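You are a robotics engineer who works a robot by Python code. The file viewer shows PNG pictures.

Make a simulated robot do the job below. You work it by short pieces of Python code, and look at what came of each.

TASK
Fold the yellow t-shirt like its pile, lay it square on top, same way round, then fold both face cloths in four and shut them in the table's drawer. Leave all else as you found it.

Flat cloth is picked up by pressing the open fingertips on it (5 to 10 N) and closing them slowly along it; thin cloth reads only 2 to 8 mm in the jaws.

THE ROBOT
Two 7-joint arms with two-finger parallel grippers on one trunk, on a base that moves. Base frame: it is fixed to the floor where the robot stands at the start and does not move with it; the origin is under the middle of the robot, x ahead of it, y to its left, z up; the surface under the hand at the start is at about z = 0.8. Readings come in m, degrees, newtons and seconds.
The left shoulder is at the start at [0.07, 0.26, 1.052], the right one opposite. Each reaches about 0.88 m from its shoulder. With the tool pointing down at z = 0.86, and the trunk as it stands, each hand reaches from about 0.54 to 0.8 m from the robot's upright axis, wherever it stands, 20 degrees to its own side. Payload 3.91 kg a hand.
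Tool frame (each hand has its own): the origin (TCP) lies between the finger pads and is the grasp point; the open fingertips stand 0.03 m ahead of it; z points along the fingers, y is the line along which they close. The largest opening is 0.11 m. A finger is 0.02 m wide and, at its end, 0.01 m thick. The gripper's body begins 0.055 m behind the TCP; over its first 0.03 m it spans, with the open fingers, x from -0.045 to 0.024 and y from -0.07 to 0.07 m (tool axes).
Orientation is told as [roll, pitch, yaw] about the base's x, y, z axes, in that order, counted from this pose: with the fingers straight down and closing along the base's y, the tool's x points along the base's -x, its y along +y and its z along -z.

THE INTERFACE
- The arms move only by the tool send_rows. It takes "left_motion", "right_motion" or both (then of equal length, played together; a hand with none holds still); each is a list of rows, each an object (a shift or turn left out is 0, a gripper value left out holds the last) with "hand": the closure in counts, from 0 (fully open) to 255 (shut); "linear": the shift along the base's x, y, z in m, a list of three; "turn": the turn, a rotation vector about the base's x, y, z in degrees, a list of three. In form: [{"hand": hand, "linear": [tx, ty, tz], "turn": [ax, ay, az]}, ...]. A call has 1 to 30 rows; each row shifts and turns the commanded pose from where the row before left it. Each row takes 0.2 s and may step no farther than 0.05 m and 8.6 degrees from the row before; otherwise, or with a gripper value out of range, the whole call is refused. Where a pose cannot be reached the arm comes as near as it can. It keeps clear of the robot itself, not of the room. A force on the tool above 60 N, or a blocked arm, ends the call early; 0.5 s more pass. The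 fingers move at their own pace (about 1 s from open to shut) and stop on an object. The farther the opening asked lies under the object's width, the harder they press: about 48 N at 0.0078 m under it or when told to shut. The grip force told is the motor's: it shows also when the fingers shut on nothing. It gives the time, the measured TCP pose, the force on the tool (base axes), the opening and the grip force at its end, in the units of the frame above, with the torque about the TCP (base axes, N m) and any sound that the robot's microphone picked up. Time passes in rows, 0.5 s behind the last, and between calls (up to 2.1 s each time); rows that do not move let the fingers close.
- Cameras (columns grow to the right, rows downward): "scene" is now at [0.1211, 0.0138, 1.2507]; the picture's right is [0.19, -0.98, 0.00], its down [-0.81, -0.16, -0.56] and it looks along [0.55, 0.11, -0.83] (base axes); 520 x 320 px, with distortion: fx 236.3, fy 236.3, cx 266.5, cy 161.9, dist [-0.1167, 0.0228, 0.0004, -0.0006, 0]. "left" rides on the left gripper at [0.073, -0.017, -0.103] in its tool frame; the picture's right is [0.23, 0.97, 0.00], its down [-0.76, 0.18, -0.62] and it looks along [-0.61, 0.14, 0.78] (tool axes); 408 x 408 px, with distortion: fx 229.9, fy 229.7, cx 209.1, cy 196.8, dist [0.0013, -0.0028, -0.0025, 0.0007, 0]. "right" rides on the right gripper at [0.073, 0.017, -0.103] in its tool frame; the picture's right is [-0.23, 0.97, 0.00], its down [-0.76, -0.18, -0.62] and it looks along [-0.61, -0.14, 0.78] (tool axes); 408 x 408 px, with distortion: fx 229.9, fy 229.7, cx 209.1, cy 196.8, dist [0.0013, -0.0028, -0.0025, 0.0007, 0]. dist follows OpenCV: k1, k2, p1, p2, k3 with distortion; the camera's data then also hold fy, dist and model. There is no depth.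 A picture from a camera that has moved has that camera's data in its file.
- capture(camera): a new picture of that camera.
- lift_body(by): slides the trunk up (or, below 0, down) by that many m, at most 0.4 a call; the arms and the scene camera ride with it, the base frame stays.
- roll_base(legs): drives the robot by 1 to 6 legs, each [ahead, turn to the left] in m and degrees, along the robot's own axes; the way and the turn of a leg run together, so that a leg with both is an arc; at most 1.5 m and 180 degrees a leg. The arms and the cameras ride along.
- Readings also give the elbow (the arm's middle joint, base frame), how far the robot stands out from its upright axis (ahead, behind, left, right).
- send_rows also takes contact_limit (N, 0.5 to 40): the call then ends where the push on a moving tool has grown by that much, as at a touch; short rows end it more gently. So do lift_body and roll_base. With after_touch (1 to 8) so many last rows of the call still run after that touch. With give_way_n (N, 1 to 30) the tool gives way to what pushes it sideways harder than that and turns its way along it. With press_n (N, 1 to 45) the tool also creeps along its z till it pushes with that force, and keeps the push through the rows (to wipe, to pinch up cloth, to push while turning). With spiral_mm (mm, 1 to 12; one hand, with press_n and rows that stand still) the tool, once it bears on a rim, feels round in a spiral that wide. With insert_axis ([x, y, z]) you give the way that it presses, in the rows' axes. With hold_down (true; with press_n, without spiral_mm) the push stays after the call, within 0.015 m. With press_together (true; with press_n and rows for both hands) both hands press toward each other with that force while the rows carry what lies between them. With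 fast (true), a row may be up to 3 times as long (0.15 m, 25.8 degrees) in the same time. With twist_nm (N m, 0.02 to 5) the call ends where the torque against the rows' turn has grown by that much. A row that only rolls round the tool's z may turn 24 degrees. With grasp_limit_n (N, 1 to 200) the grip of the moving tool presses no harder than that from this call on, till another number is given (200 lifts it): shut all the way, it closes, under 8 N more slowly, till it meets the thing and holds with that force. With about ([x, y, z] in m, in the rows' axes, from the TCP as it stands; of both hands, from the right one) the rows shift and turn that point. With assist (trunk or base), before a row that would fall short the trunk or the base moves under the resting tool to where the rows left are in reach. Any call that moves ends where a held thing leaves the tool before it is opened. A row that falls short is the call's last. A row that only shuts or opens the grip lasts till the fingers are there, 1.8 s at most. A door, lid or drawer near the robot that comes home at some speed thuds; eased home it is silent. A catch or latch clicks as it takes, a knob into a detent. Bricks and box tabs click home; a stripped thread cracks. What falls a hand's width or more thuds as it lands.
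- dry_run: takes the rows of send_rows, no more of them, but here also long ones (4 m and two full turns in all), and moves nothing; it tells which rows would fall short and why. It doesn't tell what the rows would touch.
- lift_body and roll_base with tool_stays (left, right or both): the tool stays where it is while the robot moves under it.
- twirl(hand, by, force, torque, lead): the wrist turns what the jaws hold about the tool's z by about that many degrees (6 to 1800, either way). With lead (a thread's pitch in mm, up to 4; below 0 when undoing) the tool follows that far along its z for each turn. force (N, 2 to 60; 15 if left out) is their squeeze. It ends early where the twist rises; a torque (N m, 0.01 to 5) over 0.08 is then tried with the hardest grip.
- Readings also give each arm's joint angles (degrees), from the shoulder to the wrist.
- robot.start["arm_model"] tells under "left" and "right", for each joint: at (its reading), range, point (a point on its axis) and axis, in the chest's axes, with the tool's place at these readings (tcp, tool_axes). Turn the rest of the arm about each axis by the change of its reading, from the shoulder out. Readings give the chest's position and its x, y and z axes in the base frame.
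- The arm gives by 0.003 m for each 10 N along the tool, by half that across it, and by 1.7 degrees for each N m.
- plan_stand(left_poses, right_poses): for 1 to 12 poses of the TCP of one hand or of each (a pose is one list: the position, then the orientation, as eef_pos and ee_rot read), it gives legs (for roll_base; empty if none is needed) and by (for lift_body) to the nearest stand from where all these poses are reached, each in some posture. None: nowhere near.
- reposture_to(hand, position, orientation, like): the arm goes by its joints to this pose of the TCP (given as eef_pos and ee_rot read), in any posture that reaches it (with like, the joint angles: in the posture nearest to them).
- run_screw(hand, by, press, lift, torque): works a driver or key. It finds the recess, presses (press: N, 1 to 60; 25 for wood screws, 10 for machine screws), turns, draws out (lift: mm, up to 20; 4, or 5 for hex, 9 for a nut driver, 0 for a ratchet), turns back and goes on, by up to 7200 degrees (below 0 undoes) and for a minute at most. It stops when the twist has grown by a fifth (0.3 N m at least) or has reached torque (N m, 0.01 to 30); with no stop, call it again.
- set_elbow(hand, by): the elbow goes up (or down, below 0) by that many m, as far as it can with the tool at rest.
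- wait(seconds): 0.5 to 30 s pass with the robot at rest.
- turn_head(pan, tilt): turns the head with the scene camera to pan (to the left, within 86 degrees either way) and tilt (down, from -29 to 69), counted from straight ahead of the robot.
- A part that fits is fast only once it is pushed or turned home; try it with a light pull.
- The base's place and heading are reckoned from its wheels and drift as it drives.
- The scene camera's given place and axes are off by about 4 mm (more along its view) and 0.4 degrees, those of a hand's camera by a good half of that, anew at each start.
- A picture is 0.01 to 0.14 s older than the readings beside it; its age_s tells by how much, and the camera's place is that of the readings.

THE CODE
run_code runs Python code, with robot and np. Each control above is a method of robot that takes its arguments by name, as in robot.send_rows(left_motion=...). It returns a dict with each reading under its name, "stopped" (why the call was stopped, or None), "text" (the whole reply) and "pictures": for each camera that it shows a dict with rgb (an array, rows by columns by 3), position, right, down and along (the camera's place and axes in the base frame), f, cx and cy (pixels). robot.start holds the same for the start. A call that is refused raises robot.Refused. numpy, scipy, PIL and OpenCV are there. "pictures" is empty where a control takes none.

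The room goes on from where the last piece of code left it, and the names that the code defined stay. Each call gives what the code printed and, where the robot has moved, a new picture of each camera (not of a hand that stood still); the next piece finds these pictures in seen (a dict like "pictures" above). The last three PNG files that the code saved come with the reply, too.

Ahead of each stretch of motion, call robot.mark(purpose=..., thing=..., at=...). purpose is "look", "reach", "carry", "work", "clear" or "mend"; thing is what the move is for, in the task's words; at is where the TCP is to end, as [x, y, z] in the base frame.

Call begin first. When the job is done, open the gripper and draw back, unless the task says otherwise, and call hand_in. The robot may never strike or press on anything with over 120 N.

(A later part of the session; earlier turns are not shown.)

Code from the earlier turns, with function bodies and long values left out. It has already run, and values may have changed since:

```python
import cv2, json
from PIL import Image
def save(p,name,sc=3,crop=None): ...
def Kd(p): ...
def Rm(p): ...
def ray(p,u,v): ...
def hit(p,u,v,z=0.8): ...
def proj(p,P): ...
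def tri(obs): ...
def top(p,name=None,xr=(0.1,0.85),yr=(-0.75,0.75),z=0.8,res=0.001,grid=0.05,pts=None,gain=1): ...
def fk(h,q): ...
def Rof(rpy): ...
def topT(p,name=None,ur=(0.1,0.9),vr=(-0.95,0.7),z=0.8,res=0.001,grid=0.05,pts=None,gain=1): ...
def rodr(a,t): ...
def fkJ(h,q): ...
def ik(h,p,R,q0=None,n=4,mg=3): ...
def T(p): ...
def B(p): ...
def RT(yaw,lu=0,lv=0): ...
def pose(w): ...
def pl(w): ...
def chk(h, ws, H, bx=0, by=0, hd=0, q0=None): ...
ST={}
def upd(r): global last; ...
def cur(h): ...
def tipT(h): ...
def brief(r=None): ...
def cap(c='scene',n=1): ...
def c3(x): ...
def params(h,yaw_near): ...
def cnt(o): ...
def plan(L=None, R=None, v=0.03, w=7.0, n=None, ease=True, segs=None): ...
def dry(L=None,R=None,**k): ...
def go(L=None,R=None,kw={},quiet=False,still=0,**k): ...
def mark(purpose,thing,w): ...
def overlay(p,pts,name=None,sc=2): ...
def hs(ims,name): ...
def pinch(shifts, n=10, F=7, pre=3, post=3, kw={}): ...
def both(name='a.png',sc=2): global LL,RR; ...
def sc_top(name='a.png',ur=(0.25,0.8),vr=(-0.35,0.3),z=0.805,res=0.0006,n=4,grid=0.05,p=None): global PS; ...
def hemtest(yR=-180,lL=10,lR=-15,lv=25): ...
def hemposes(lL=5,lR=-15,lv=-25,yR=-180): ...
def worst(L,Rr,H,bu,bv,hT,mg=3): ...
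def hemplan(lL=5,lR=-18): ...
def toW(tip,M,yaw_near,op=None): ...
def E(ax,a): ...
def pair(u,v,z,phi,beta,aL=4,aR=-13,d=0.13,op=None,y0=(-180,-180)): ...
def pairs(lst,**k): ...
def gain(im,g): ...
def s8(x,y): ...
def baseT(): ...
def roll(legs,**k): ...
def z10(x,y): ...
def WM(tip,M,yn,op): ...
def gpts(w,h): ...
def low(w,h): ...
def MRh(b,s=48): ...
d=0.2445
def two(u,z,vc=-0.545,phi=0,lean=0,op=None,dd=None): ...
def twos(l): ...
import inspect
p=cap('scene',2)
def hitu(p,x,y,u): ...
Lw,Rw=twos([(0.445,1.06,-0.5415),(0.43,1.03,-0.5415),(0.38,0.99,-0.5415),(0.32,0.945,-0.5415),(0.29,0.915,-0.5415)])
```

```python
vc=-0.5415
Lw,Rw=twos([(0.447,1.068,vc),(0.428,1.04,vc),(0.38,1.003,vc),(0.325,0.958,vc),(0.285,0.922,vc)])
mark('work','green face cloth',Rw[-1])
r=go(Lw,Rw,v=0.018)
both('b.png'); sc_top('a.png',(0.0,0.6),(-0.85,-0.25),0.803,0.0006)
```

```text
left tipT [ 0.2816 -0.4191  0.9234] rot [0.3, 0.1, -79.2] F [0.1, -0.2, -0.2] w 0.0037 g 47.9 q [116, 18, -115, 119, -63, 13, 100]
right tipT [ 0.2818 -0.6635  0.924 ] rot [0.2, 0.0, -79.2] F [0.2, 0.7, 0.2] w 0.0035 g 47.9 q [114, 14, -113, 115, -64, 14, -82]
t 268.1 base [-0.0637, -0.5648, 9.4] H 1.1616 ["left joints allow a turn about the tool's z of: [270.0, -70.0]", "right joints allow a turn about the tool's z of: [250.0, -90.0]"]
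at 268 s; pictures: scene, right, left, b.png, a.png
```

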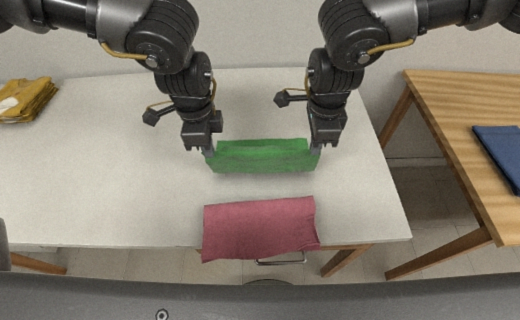

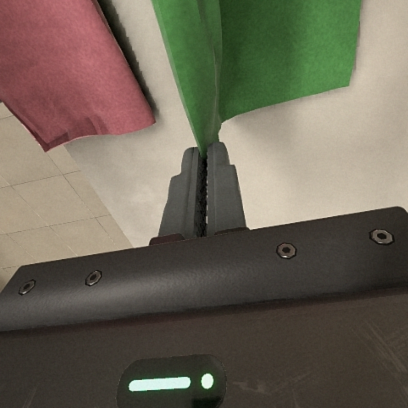

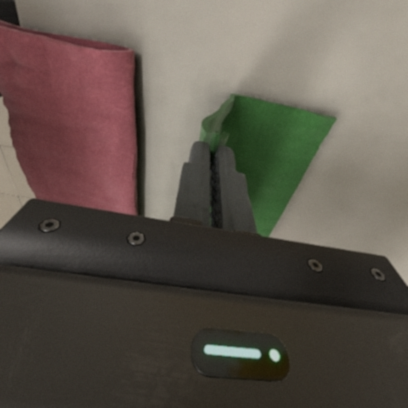

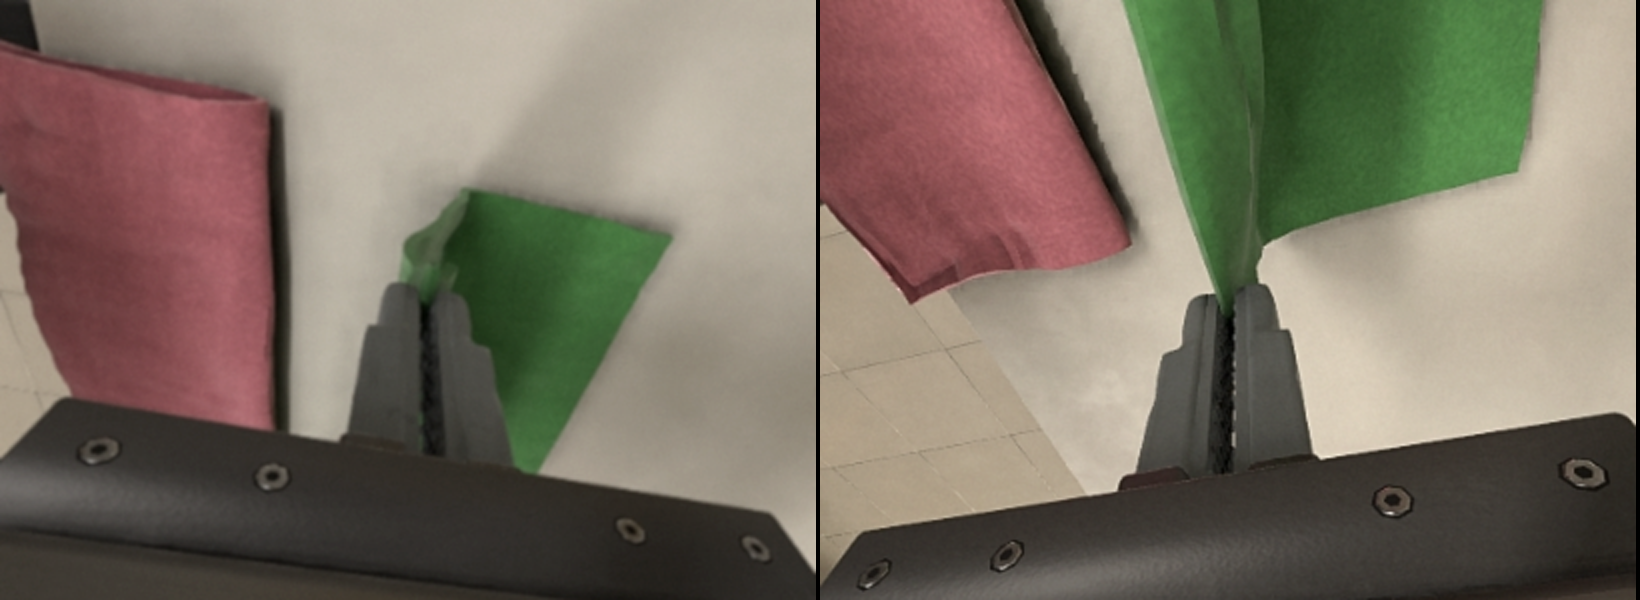

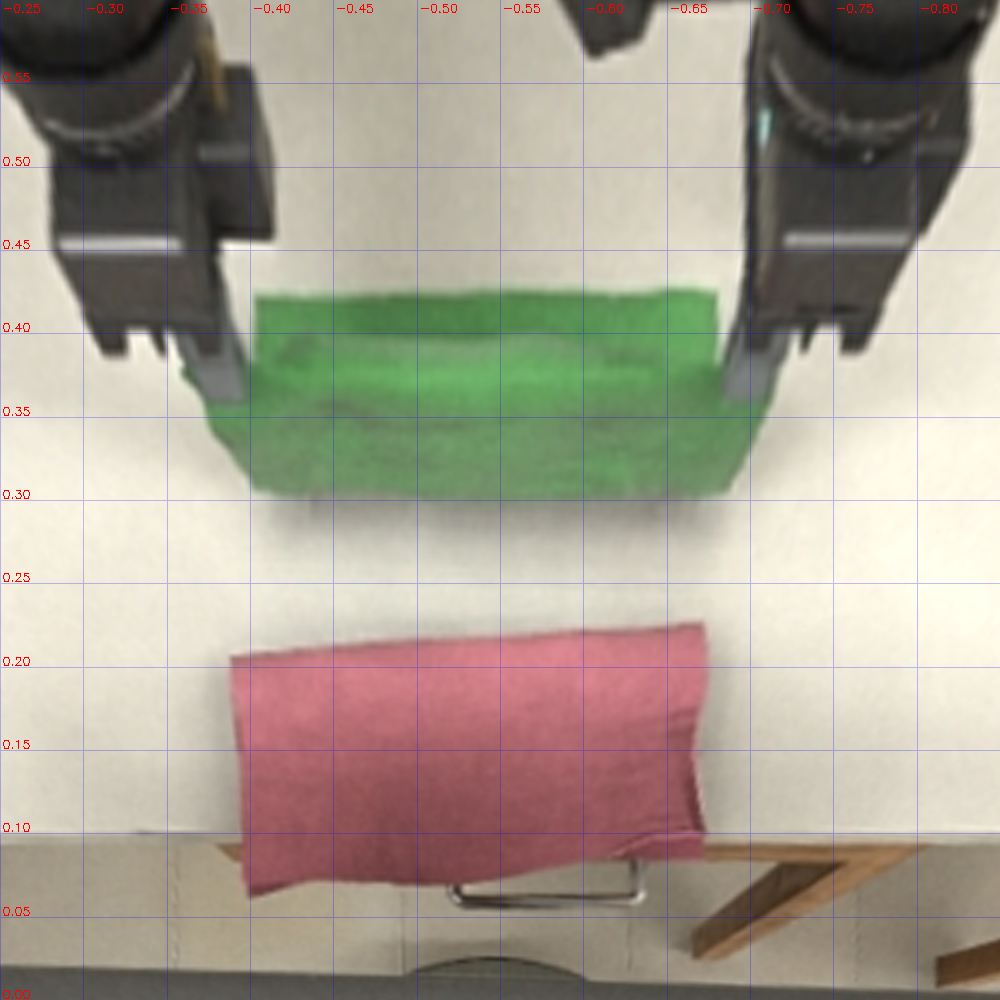

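```python
Lw,Rw=twos([(0.288,0.90,vc),(0.325,0.872,vc),(0.37,0.85,vc),(0.389,0.834,vc)])
mark('work','green face cloth',Rw[-1])
r=go(Lw,Rw,v=0.018)
both('b.png'); sc_top('a.png',(0.0,0.6),(-0.85,-0.25),0.803,0.0006)
```

```text
left tipT [ 0.389  -0.4191  0.8346] rot [-0.2, 0.1, -79.5] F [0.1, -0.4, -0.3] w 0.0037 g 48.7 q [104, 12, -123, 90, -59, 14, 78]
right tipT [ 0.389  -0.6637  0.8338] rot [0.0, 0.0, -79.6] F [-0.1, 0.8, 0.4] w 0.0035 g 48.1 q [103, 7, -122, 85, -60, 15, -103]
t 270.7 base [-0.0637, -0.5648, 9.4] H 1.1609 ["left joints allow a turn about the tool's z of: [260.0, -100.0]", "right joints allow a turn about the tool's z of: [280.0, -80.0]"]
at 271 s; pictures: scene, right, left, b.png, a.png
```

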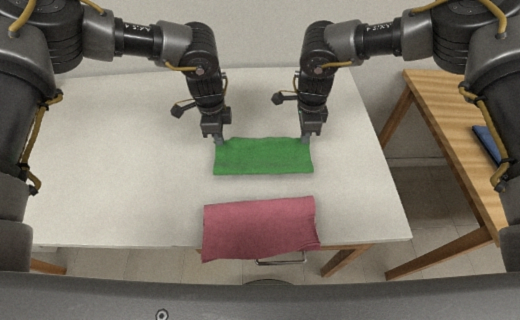

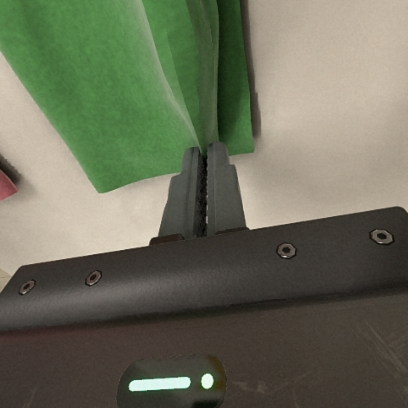

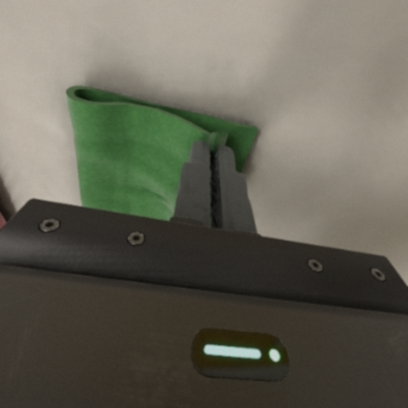

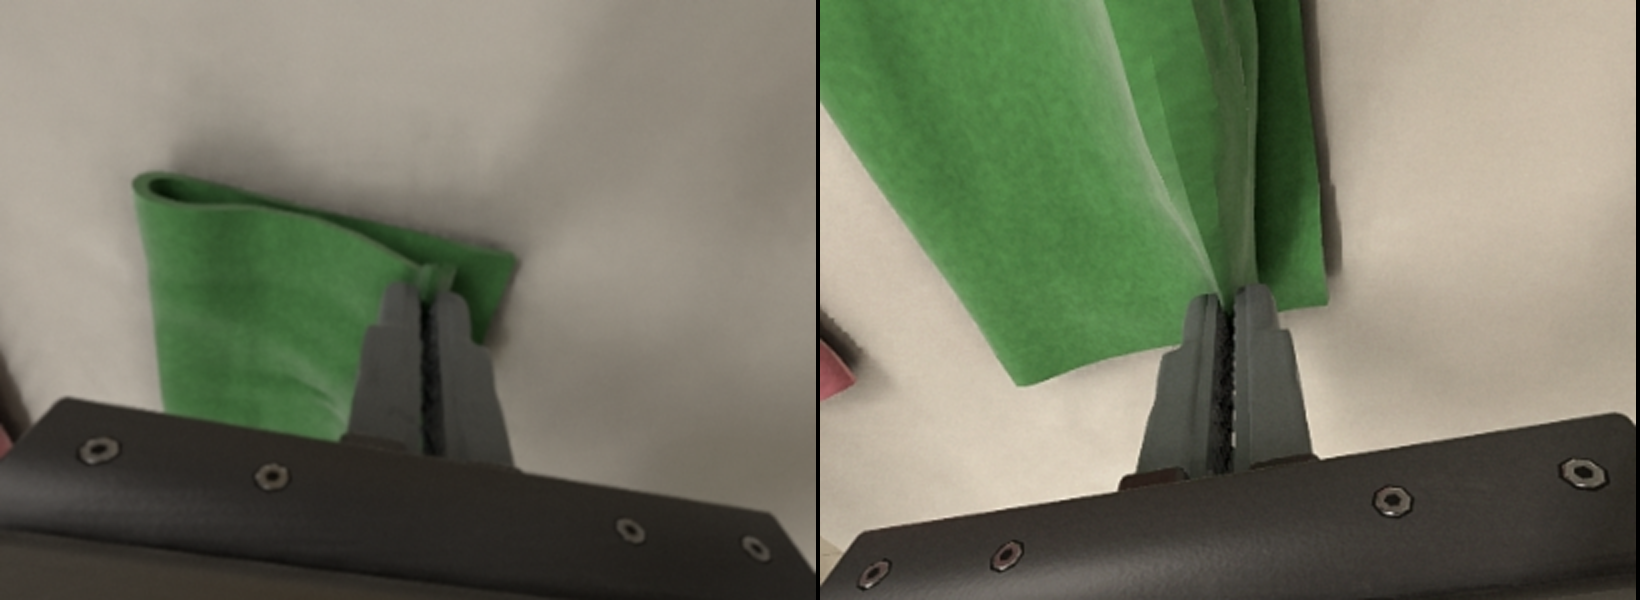

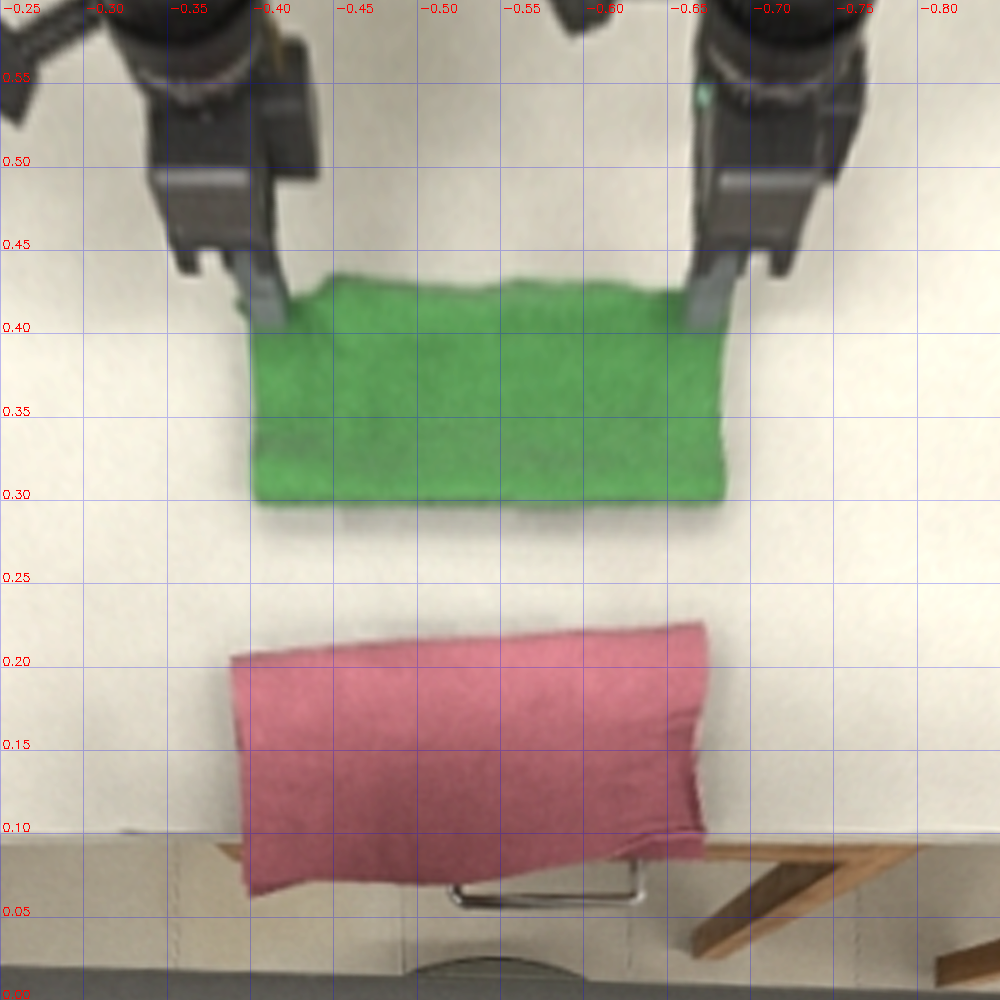

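```python
RR=cap('right',4); LL=cap('left',4)
a=cv2.resize(np.clip(RR['rgb'][0:220,100:300].astype(float)*1.3,0,255).astype(np.uint8),None,fx=4,fy=4,interpolation=cv2.INTER_CUBIC)
b=cv2.resize(np.clip(LL['rgb'][60:280,120:320].astype(float)*1.8,0,255).astype(np.uint8),None,fx=4,fy=4,interpolation=cv2.INTER_CUBIC)
hs([b,a],'b.png')
save(cap('scene',6),'s.png',8,(200,110,330,190))
```

```text
at 271 s; pictures: b.png, s.png
```

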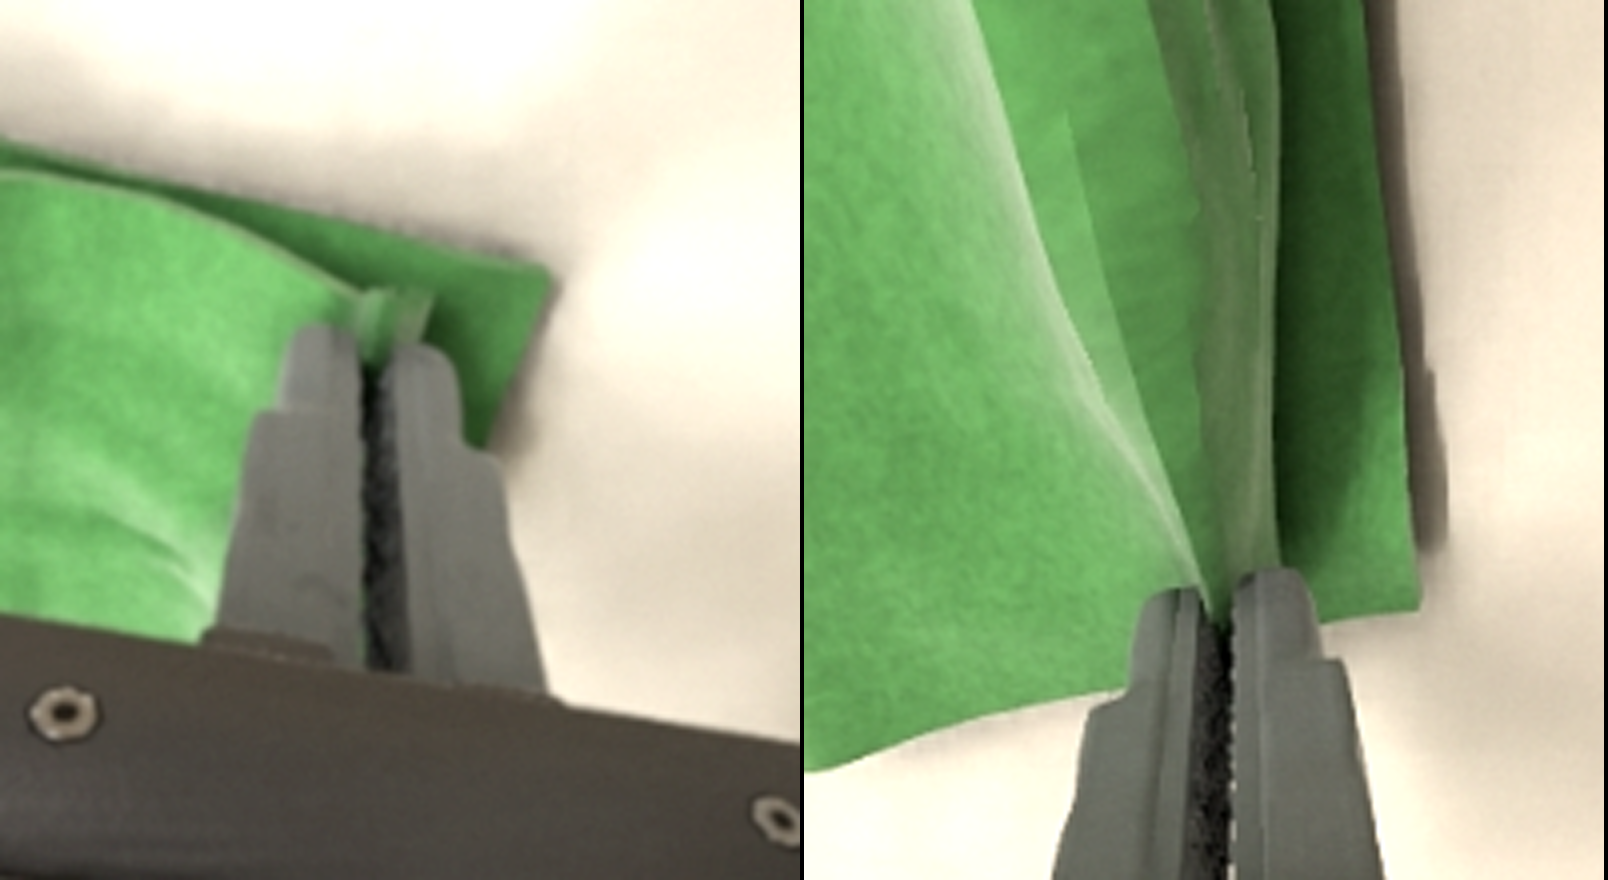

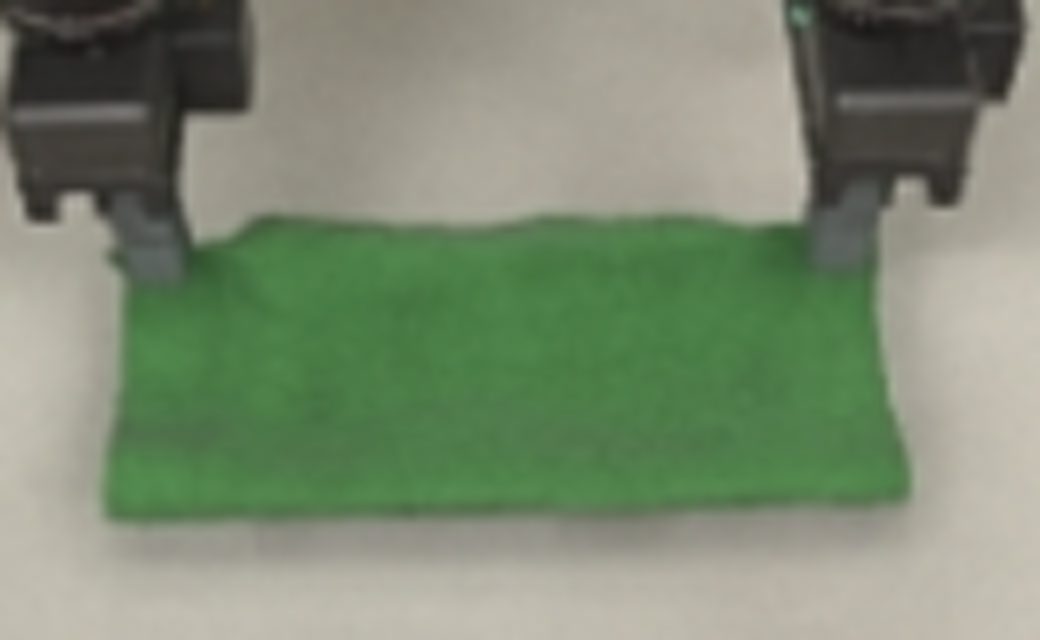

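```python
Lw,Rw=twos([(0.389,0.8125,vc)])
mark('work','green face cloth',Rw[-1])
r=go(Lw,Rw,v=0.008,quiet=True)
brief()
Lw,Rw=twos([(0.394,0.8125,vc,0,0,0.014),(0.401,0.8125,vc,0,0,0.028),(0.408,0.814,vc,0,0,0.042),(0.412,0.83,vc,0,0,0.05),(0.412,0.88,vc,0,0,0.05)])
mark('clear','green face cloth',Rw[-1])
r=go(Lw,Rw,segs=[2,2,2,1.5,2.5],ease=False)
both('b.png'); sc_top('a.png',(0.0,0.6),(-0.85,-0.25),0.807,0.0006)
```

```text
left tipT [ 0.3884 -0.4198  0.8126] rot [-0.1, 0.1, -79.4] F [0.3, 0.1, 0.1] w 0.0037 g 48.4 q [101, 12, -124, 88, -58, 12, 78]
right tipT [ 0.3888 -0.6635  0.8133] rot [0.0, 0.0, -79.4] F [0.1, 0.5, 0.6] w 0.0035 g 48.3 q [100, 7, -123, 84, -59, 13, -103]
t 272.1 base [-0.0637, -0.5648, 9.4] H 1.1609 ["left joints allow a turn about the tool's z of: [260.0, -100.0]", "right joints allow a turn about the tool's z of: [280.0, -80.0]"]
left tipT [ 0.413  -0.4187  0.8801] rot [0.2, -0.4, -79.6] F [0.1, 0.2, -0.1] w 0.0486 g 0.1 q [108, 11, -123, 85, -61, 20, 74]
right tipT [ 0.4122 -0.6642  0.8793] rot [-0.1, 0.0, -79.5] F [0.1, 0.4, 0.5] w 0.0486 g 0.1 q [107, 6, -122, 80, -62, 22, -106]
t 274.7 base [-0.0637, -0.5648, 9.4] H 1.1621 ["left joints allow a turn about the tool's z of: [260.0, -100.0]", "right joints allow a turn about the tool's z of: [280.0, -80.0]"]
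at 275 s; pictures: scene, right, left, b.png, a.png
```

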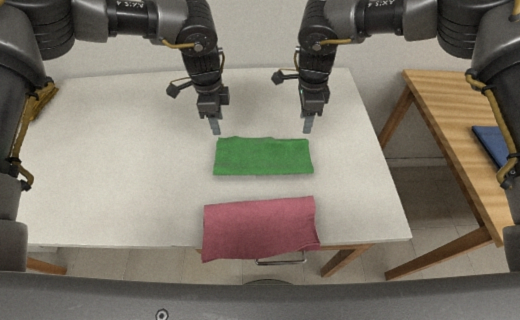

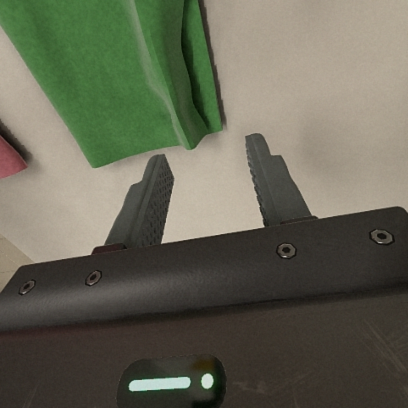

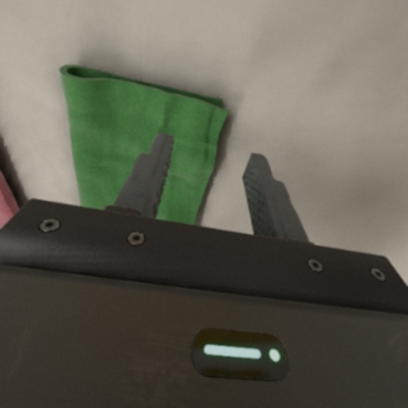

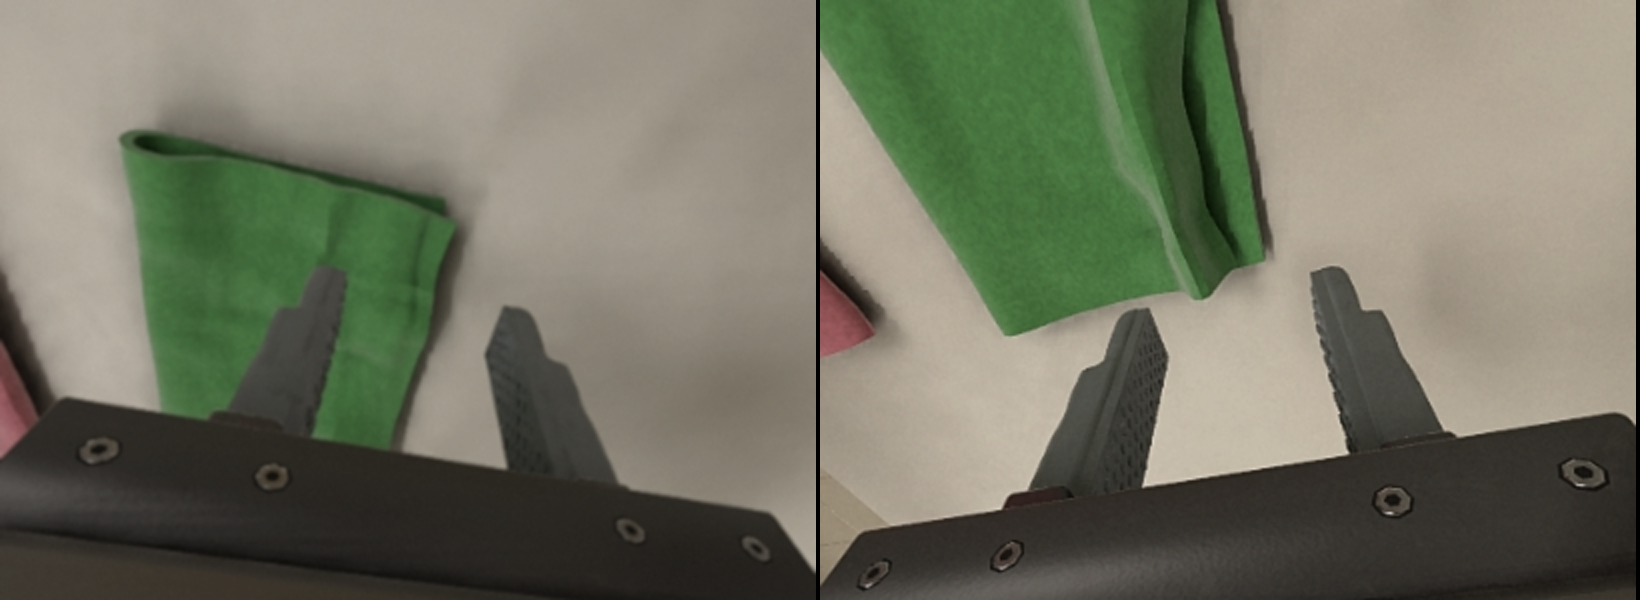

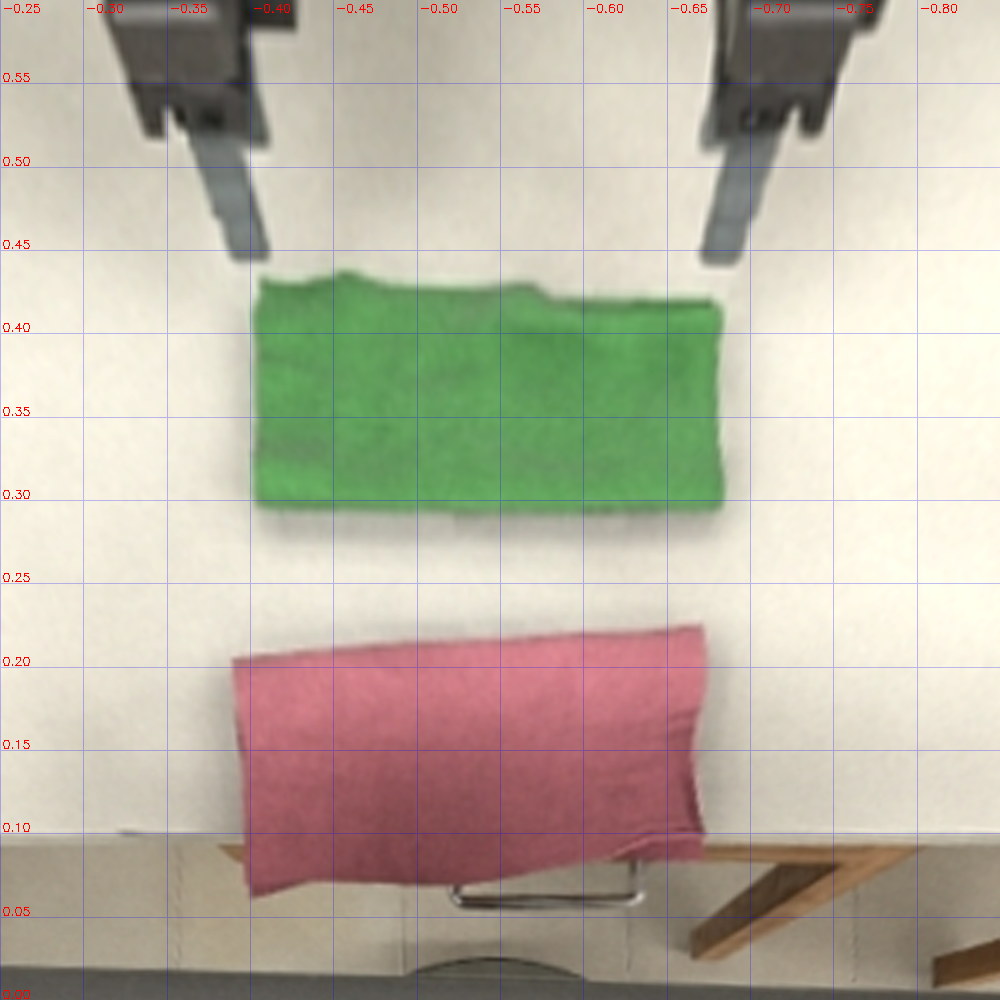

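```python
RR=cap('right',4)
a=cv2.resize(np.clip(RR['rgb'][0:200,80:260].astype(float)*1.6,0,255).astype(np.uint8),None,fx=5,fy=5,interpolation=cv2.INTER_CUBIC)
Image.fromarray(a).save('b.png')
PS=cap('scene',8); save(PS,'s.png',9,(200,110,330,190))
topT(RR,'a.png',(0.27,0.47),(-0.72,-0.52),0.81,0.0002,0.02,gain=1.5)
```

```text
at 275 s; pictures: b.png, s.png, a.png
```

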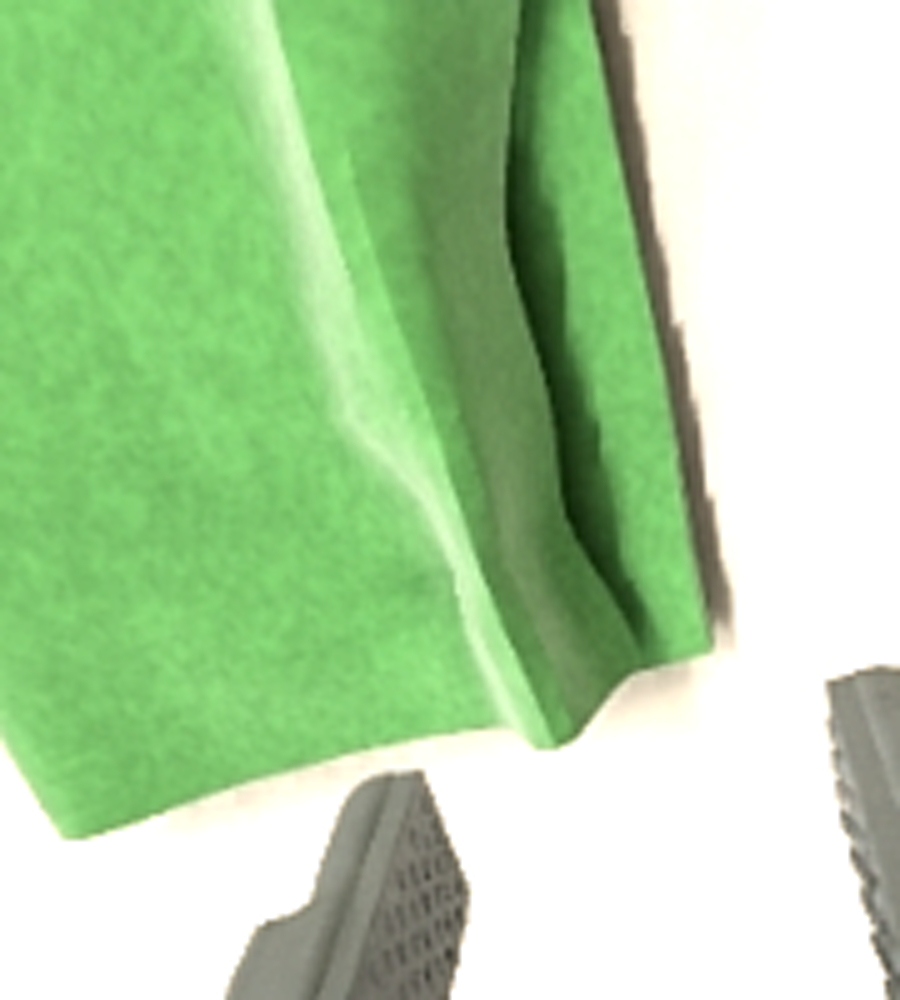

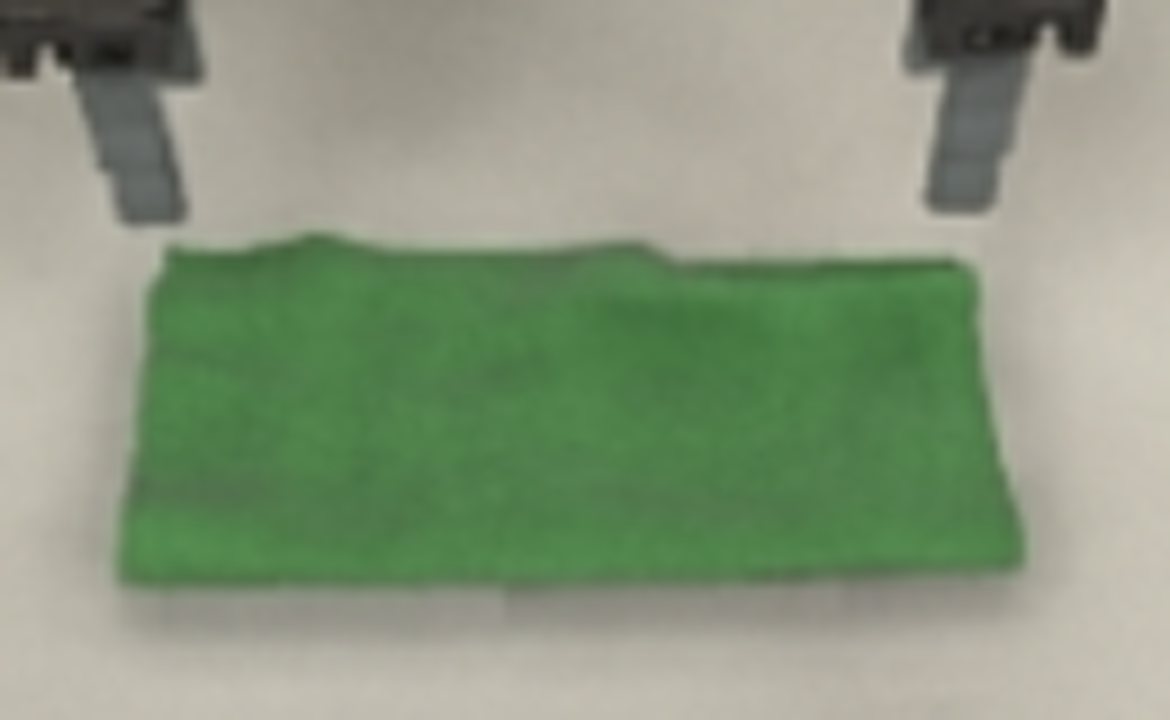

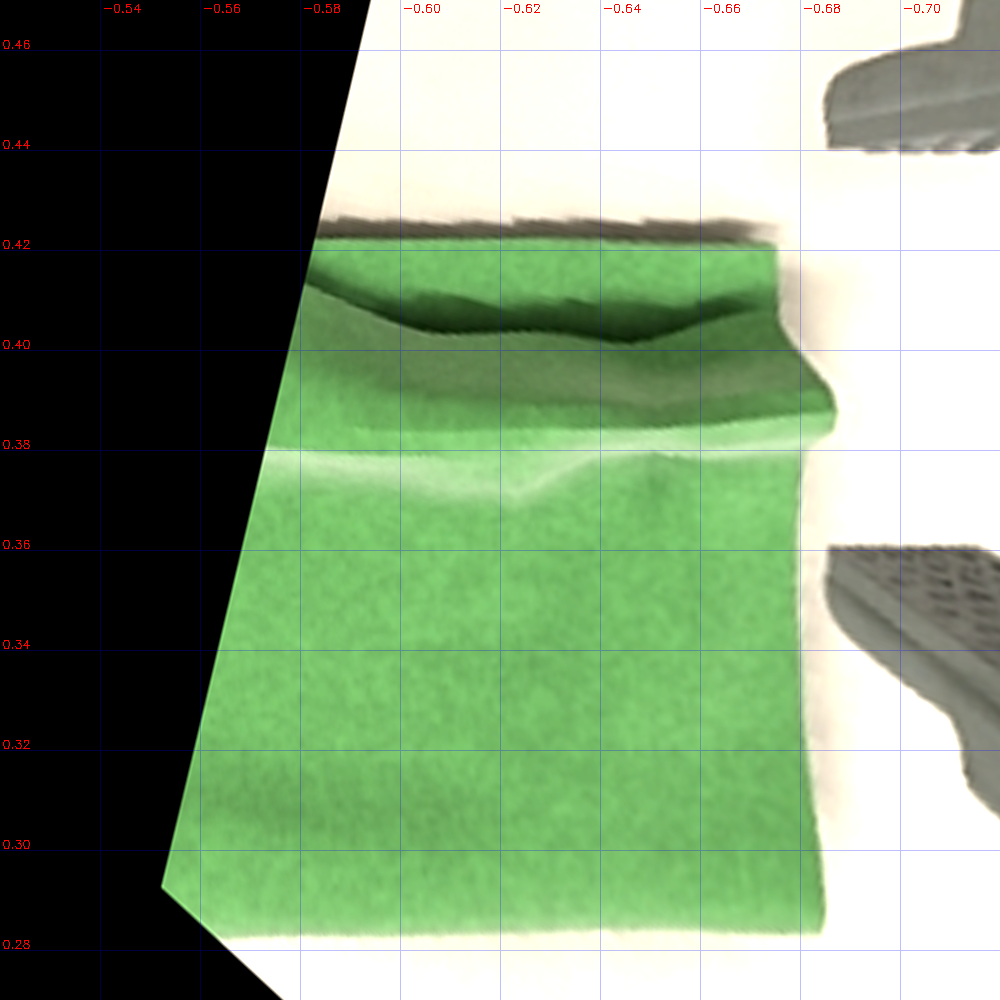

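```python
PS0=cap('scene',8); save(PS0,'s.png',7,(180,225,390,295))
for h in ['left','right']:
    print([ (j['range']) for j in robot.start['arm_model'][h]['joints']] if 'joints' in robot.start['arm_model'][h] else robot.start['arm_model'][h].keys())
q0=ST['right_joint angles']
for bu in [-0.5,-0.56,-0.62]:
  for H in [1.16,1.08]:
    b=B([bu,-0.543,0])
    for ln in [-70,-60]:
        print(bu,H,ln,chk('right',[(0.09,-0.585,0.70,-90,ln,0),(-0.05,-0.585,0.70,-90,ln,0),(-0.19,-0.585,0.70,-90,ln,0)],H,b[0],b[1],10.0,q0))
```

```text
dict_keys(['at', 'range', 'point', 'axis', 'slides', 'tcp', 'tool_axes'])
dict_keys(['at', 'range', 'point', 'axis', 'slides', 'tcp', 'tool_axes'])
-0.5 1.16 -70 [(0, [70, -10, -138, 79, -63, -80, -68]), (0, [55, 3, -122, 101, -42, -112, -106]), (61, [58, -3, -144, 114, -7, -112, -120])]
-0.5 1.16 -60 [(0, [76, -9, -137, 85, -57, -68, -74]), (0, [40, 8, -91, 103, -78, -110, -101]), (38, [58, -1, -142, 119, 0, -112, -128])]
-0.5 1.08 -70 [(4, [73, 1, -144, 95, 64, -91, 169]), (12, [72, 1, -136, 117, 0, -112, -134]), (82, [68, -1, -141, 130, 0, -112, -128])]
-0.5 1.08 -60 [(0, [86, -11, -133, 96, -77, -63, -54]), (38, [76, -2, -144, 117, 65, -108, 169]), (60, [70, -2, -144, 133, 13, -112, -136])]
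-0.56 1.16 -70 [(0, [74, -9, -144, 73, -34, -71, -93]), (0, [60, 1, -122, 94, -50, -102, -97]), (33, [61, -3, -144, 110, -4, -112, -122])]
-0.56 1.16 -60 [(0, [79, -8, -141, 76, -38, -60, -91]), (0, [55, 5, -105, 95, -74, -96, -90]), (10, [60, 0, -138, 115, 0, -112, -131])]
-0.56 1.08 -70 [(0, [83, -8, -136, 84, -57, -72, -75]), (0, [49, 9, -90, 107, -72, -112, -108]), (52, [70, 0, -139, 126, 0, -112, -130])]
-0.56 1.08 -60 [(0, [88, -6, -134, 87, -53, -59, -80]), (0, [41, 10, -72, 110, -75, -105, -123]), (32, [65, 6, -129, 128, 0, -112, -140])]
-0.62 1.16 -70 [(0, [73, -7, -144, 61, -17, -62, -110]), (0, [69, -1, -134, 88, -26, -89, -108]), (3, [63, -4, -144, 105, -2, -112, -124])]
-0.62 1.16 -60 [(0, [78, -8, -142, 63, -27, -50, -102]), (0, [70, 0, -124, 89, -53, -79, -92]), (0, [41, 9, -97, 106, -66, -111, -108])]
-0.62 1.08 -70 [(0, [85, -8, -141, 75, -35, -62, -93]), (0, [63, 6, -104, 98, -67, -98, -98]), (22, [71, 1, -137, 120, 0, -112, -133])]
-0.62 1.08 -60 [(0, [88, -6, -137, 76, -38, -51, -96]), (0, [57, 8, -87, 99, -81, -91, -101]), (3, [63, 9, -121, 123, -4, -112, -145])]
at 275 s; pictures: s.png
```

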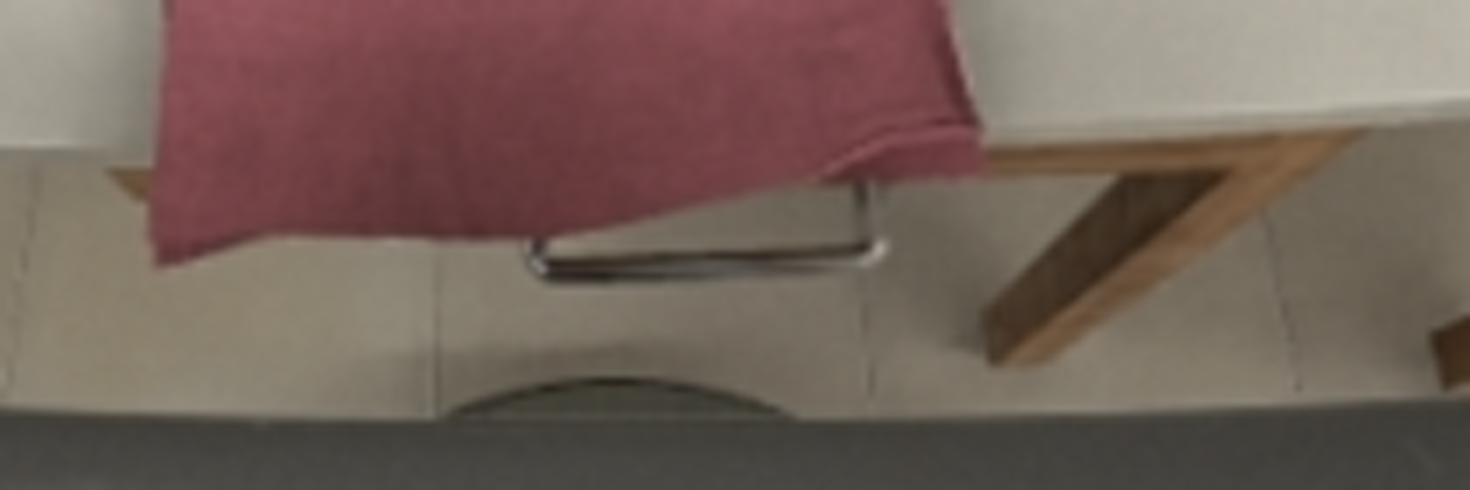

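```python
robot.mark(purpose='reach',thing="table's drawer",at=[float(a) for a in np.round(B([-0.04,-0.655,0.91]),3)])
r=roll([[-0.45,0]])
PS1=cap('scene',8); save(PS1,'s.png',6,(170,60,380,190))
```

```text
left tipT [-0.0387 -0.4094  0.8793] rot [0.2, -0.4, -79.5] F [0.1, 0.4, -0.2] w 0.0486 g 0.0 q [108, 11, -123, 85, -61, 20, 75]
right tipT [-0.0388 -0.6549  0.8787] rot [-0.2, 0.0, -79.4] F [0.4, 0.0, 0.3] w 0.0486 g 0.0 q [107, 6, -123, 80, -62, 22, -106]
t 277.5 base [-0.512, -0.639, 9.3] H 1.1621 []
baseT [-0.621 -0.534 -1.3  ]
at 278 s; pictures: scene, right, left, s.png
```

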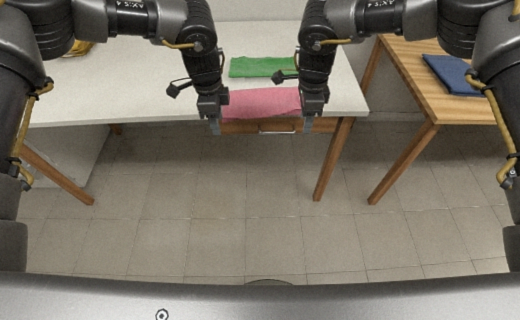

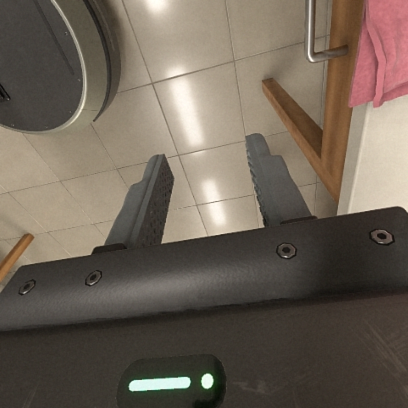

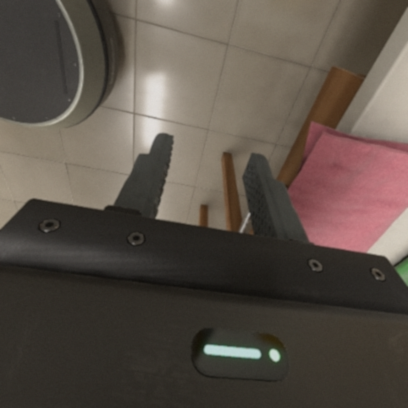

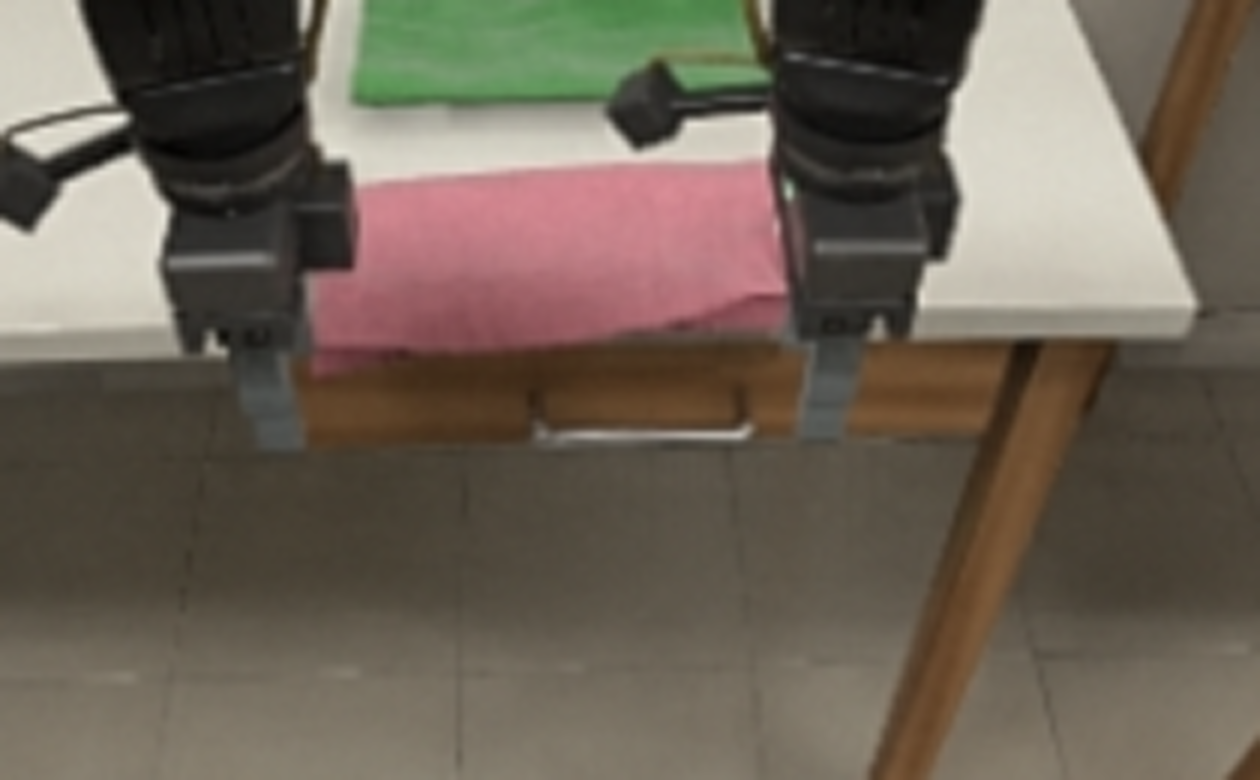

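```python
RR=cap('right',3); save(RR,'b.png',6,(270,0,408,130))
def s0(x,y): return (PS0,180+x/7-.5+.07,225+y/7-.5+.07)
def s1(x,y): return (PS1,170+x/6-.5+.08,60+y/6-.5+.08)
for a,b in [((540,270),(540,436)),((876,252),(748,432))]:
    X,e=tri([s0(*a),s1(*b)]); print(np.round(T(X),4),e)
X,e=tri([s0(876,252),s1(748,432),(RR,310.5,58)]); print(np.round(T(X),4),e)
X,e=tri([s1(748,432),(RR,310.5,58)]); print(np.round(T(X),4),e)
X,e=tri([s1(742,392),(RR,347,51)]); print('root',np.round(T(X),4),e)
for xy in [(1190,305),(1185,335),(980,435),(1010,350)]:
    print(xy,np.round(hitu(*s1(*xy),0.10),3),np.round(hitu(*s1(*xy),0.13),3))
```

```text
[ 0.0807 -0.5279  0.7186] [array([0.6, 0. ]), array([-0.4, -0. ])]
[ 0.0838 -0.6545  0.7152] [array([ 0.8, -0. ]), array([-0.6,  0.1])]
[ 0.0813 -0.6516  0.7156] [array([-0.2,  1. ]), array([-1.3,  0.5]), array([3.4, 4.9])]
[ 0.0757 -0.6498  0.7228] [array([-1.4,  0.3]), array([0.5, 5.5])]
root [ 0.1171 -0.6523  0.7145] [array([-1. ,  0.3]), array([0.2, 3.9])]
(1190, 305) [ 0.1   -0.91   0.804] [ 0.13  -0.929  0.776]
(1185, 335) [ 0.1   -0.916  0.78 ] [ 0.13  -0.935  0.751]
(980, 435) [ 0.1   -0.81   0.692] [ 0.13  -0.823  0.658]
(1010, 350) [ 0.1   -0.811  0.767] [ 0.13  -0.824  0.738]
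at 278 s; pictures: b.png
```

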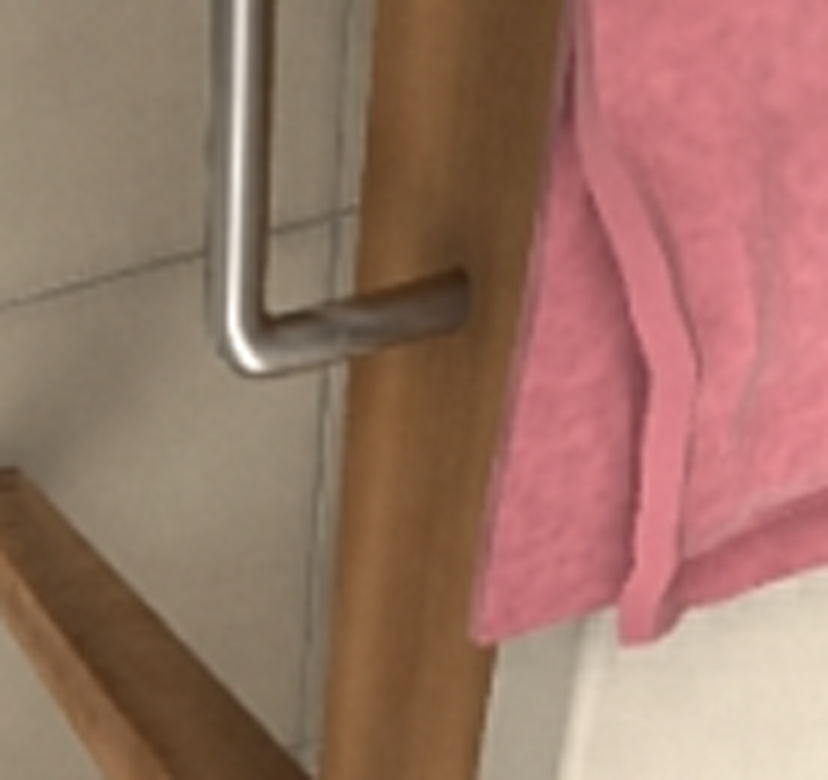

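```python
Rw=[(-0.03,-0.625,0.82,-90,-30,0,0.044),(0.005,-0.595,0.765,-90,-54,0,0.04),(0.044,-0.587,0.737,-90,-60,0,0.038)]
t=dry(None,Rw)
t2=dry(None,Rw+[(0.096,-0.587,0.707),(-0.18,-0.587,0.707)])
if 'every' in t:
    mark('reach',"table's drawer",Rw[-1])
    r=go(None,Rw)
    RR=cap('right',3); overlay(RR,[(0.079,v_,0.717) for v_ in np.linspace(-0.65,-0.524,5)],'b.png',2)
    print(ST['right_elbow'])
```

```text
12 rows: every row is in reach
27 rows: every row is in reach
left tipT [-0.0399 -0.4093  0.8801] rot [0.2, -0.4, -79.5] F [-0.1, 0.1, -0.3] w 0.0486 g 0.0 q [108, 11, -123, 85, -61, 20, 75]
right tipT [ 0.0429 -0.5869  0.7379] rot [60.0, 0.1, -79.4] F [0.2, -0.6, 0.5] w 0.0385 g 0.1 q [81, -2, -132, 80, -35, -61, -103]
t 280.4 base [-0.5121, -0.639, 9.3] H 1.162 ["right joints allow a turn about the tool's z of: [310.0, -90.0]"]
[-0.045, -0.791, 1.0831]
at 280 s; pictures: scene, right, b.png
```

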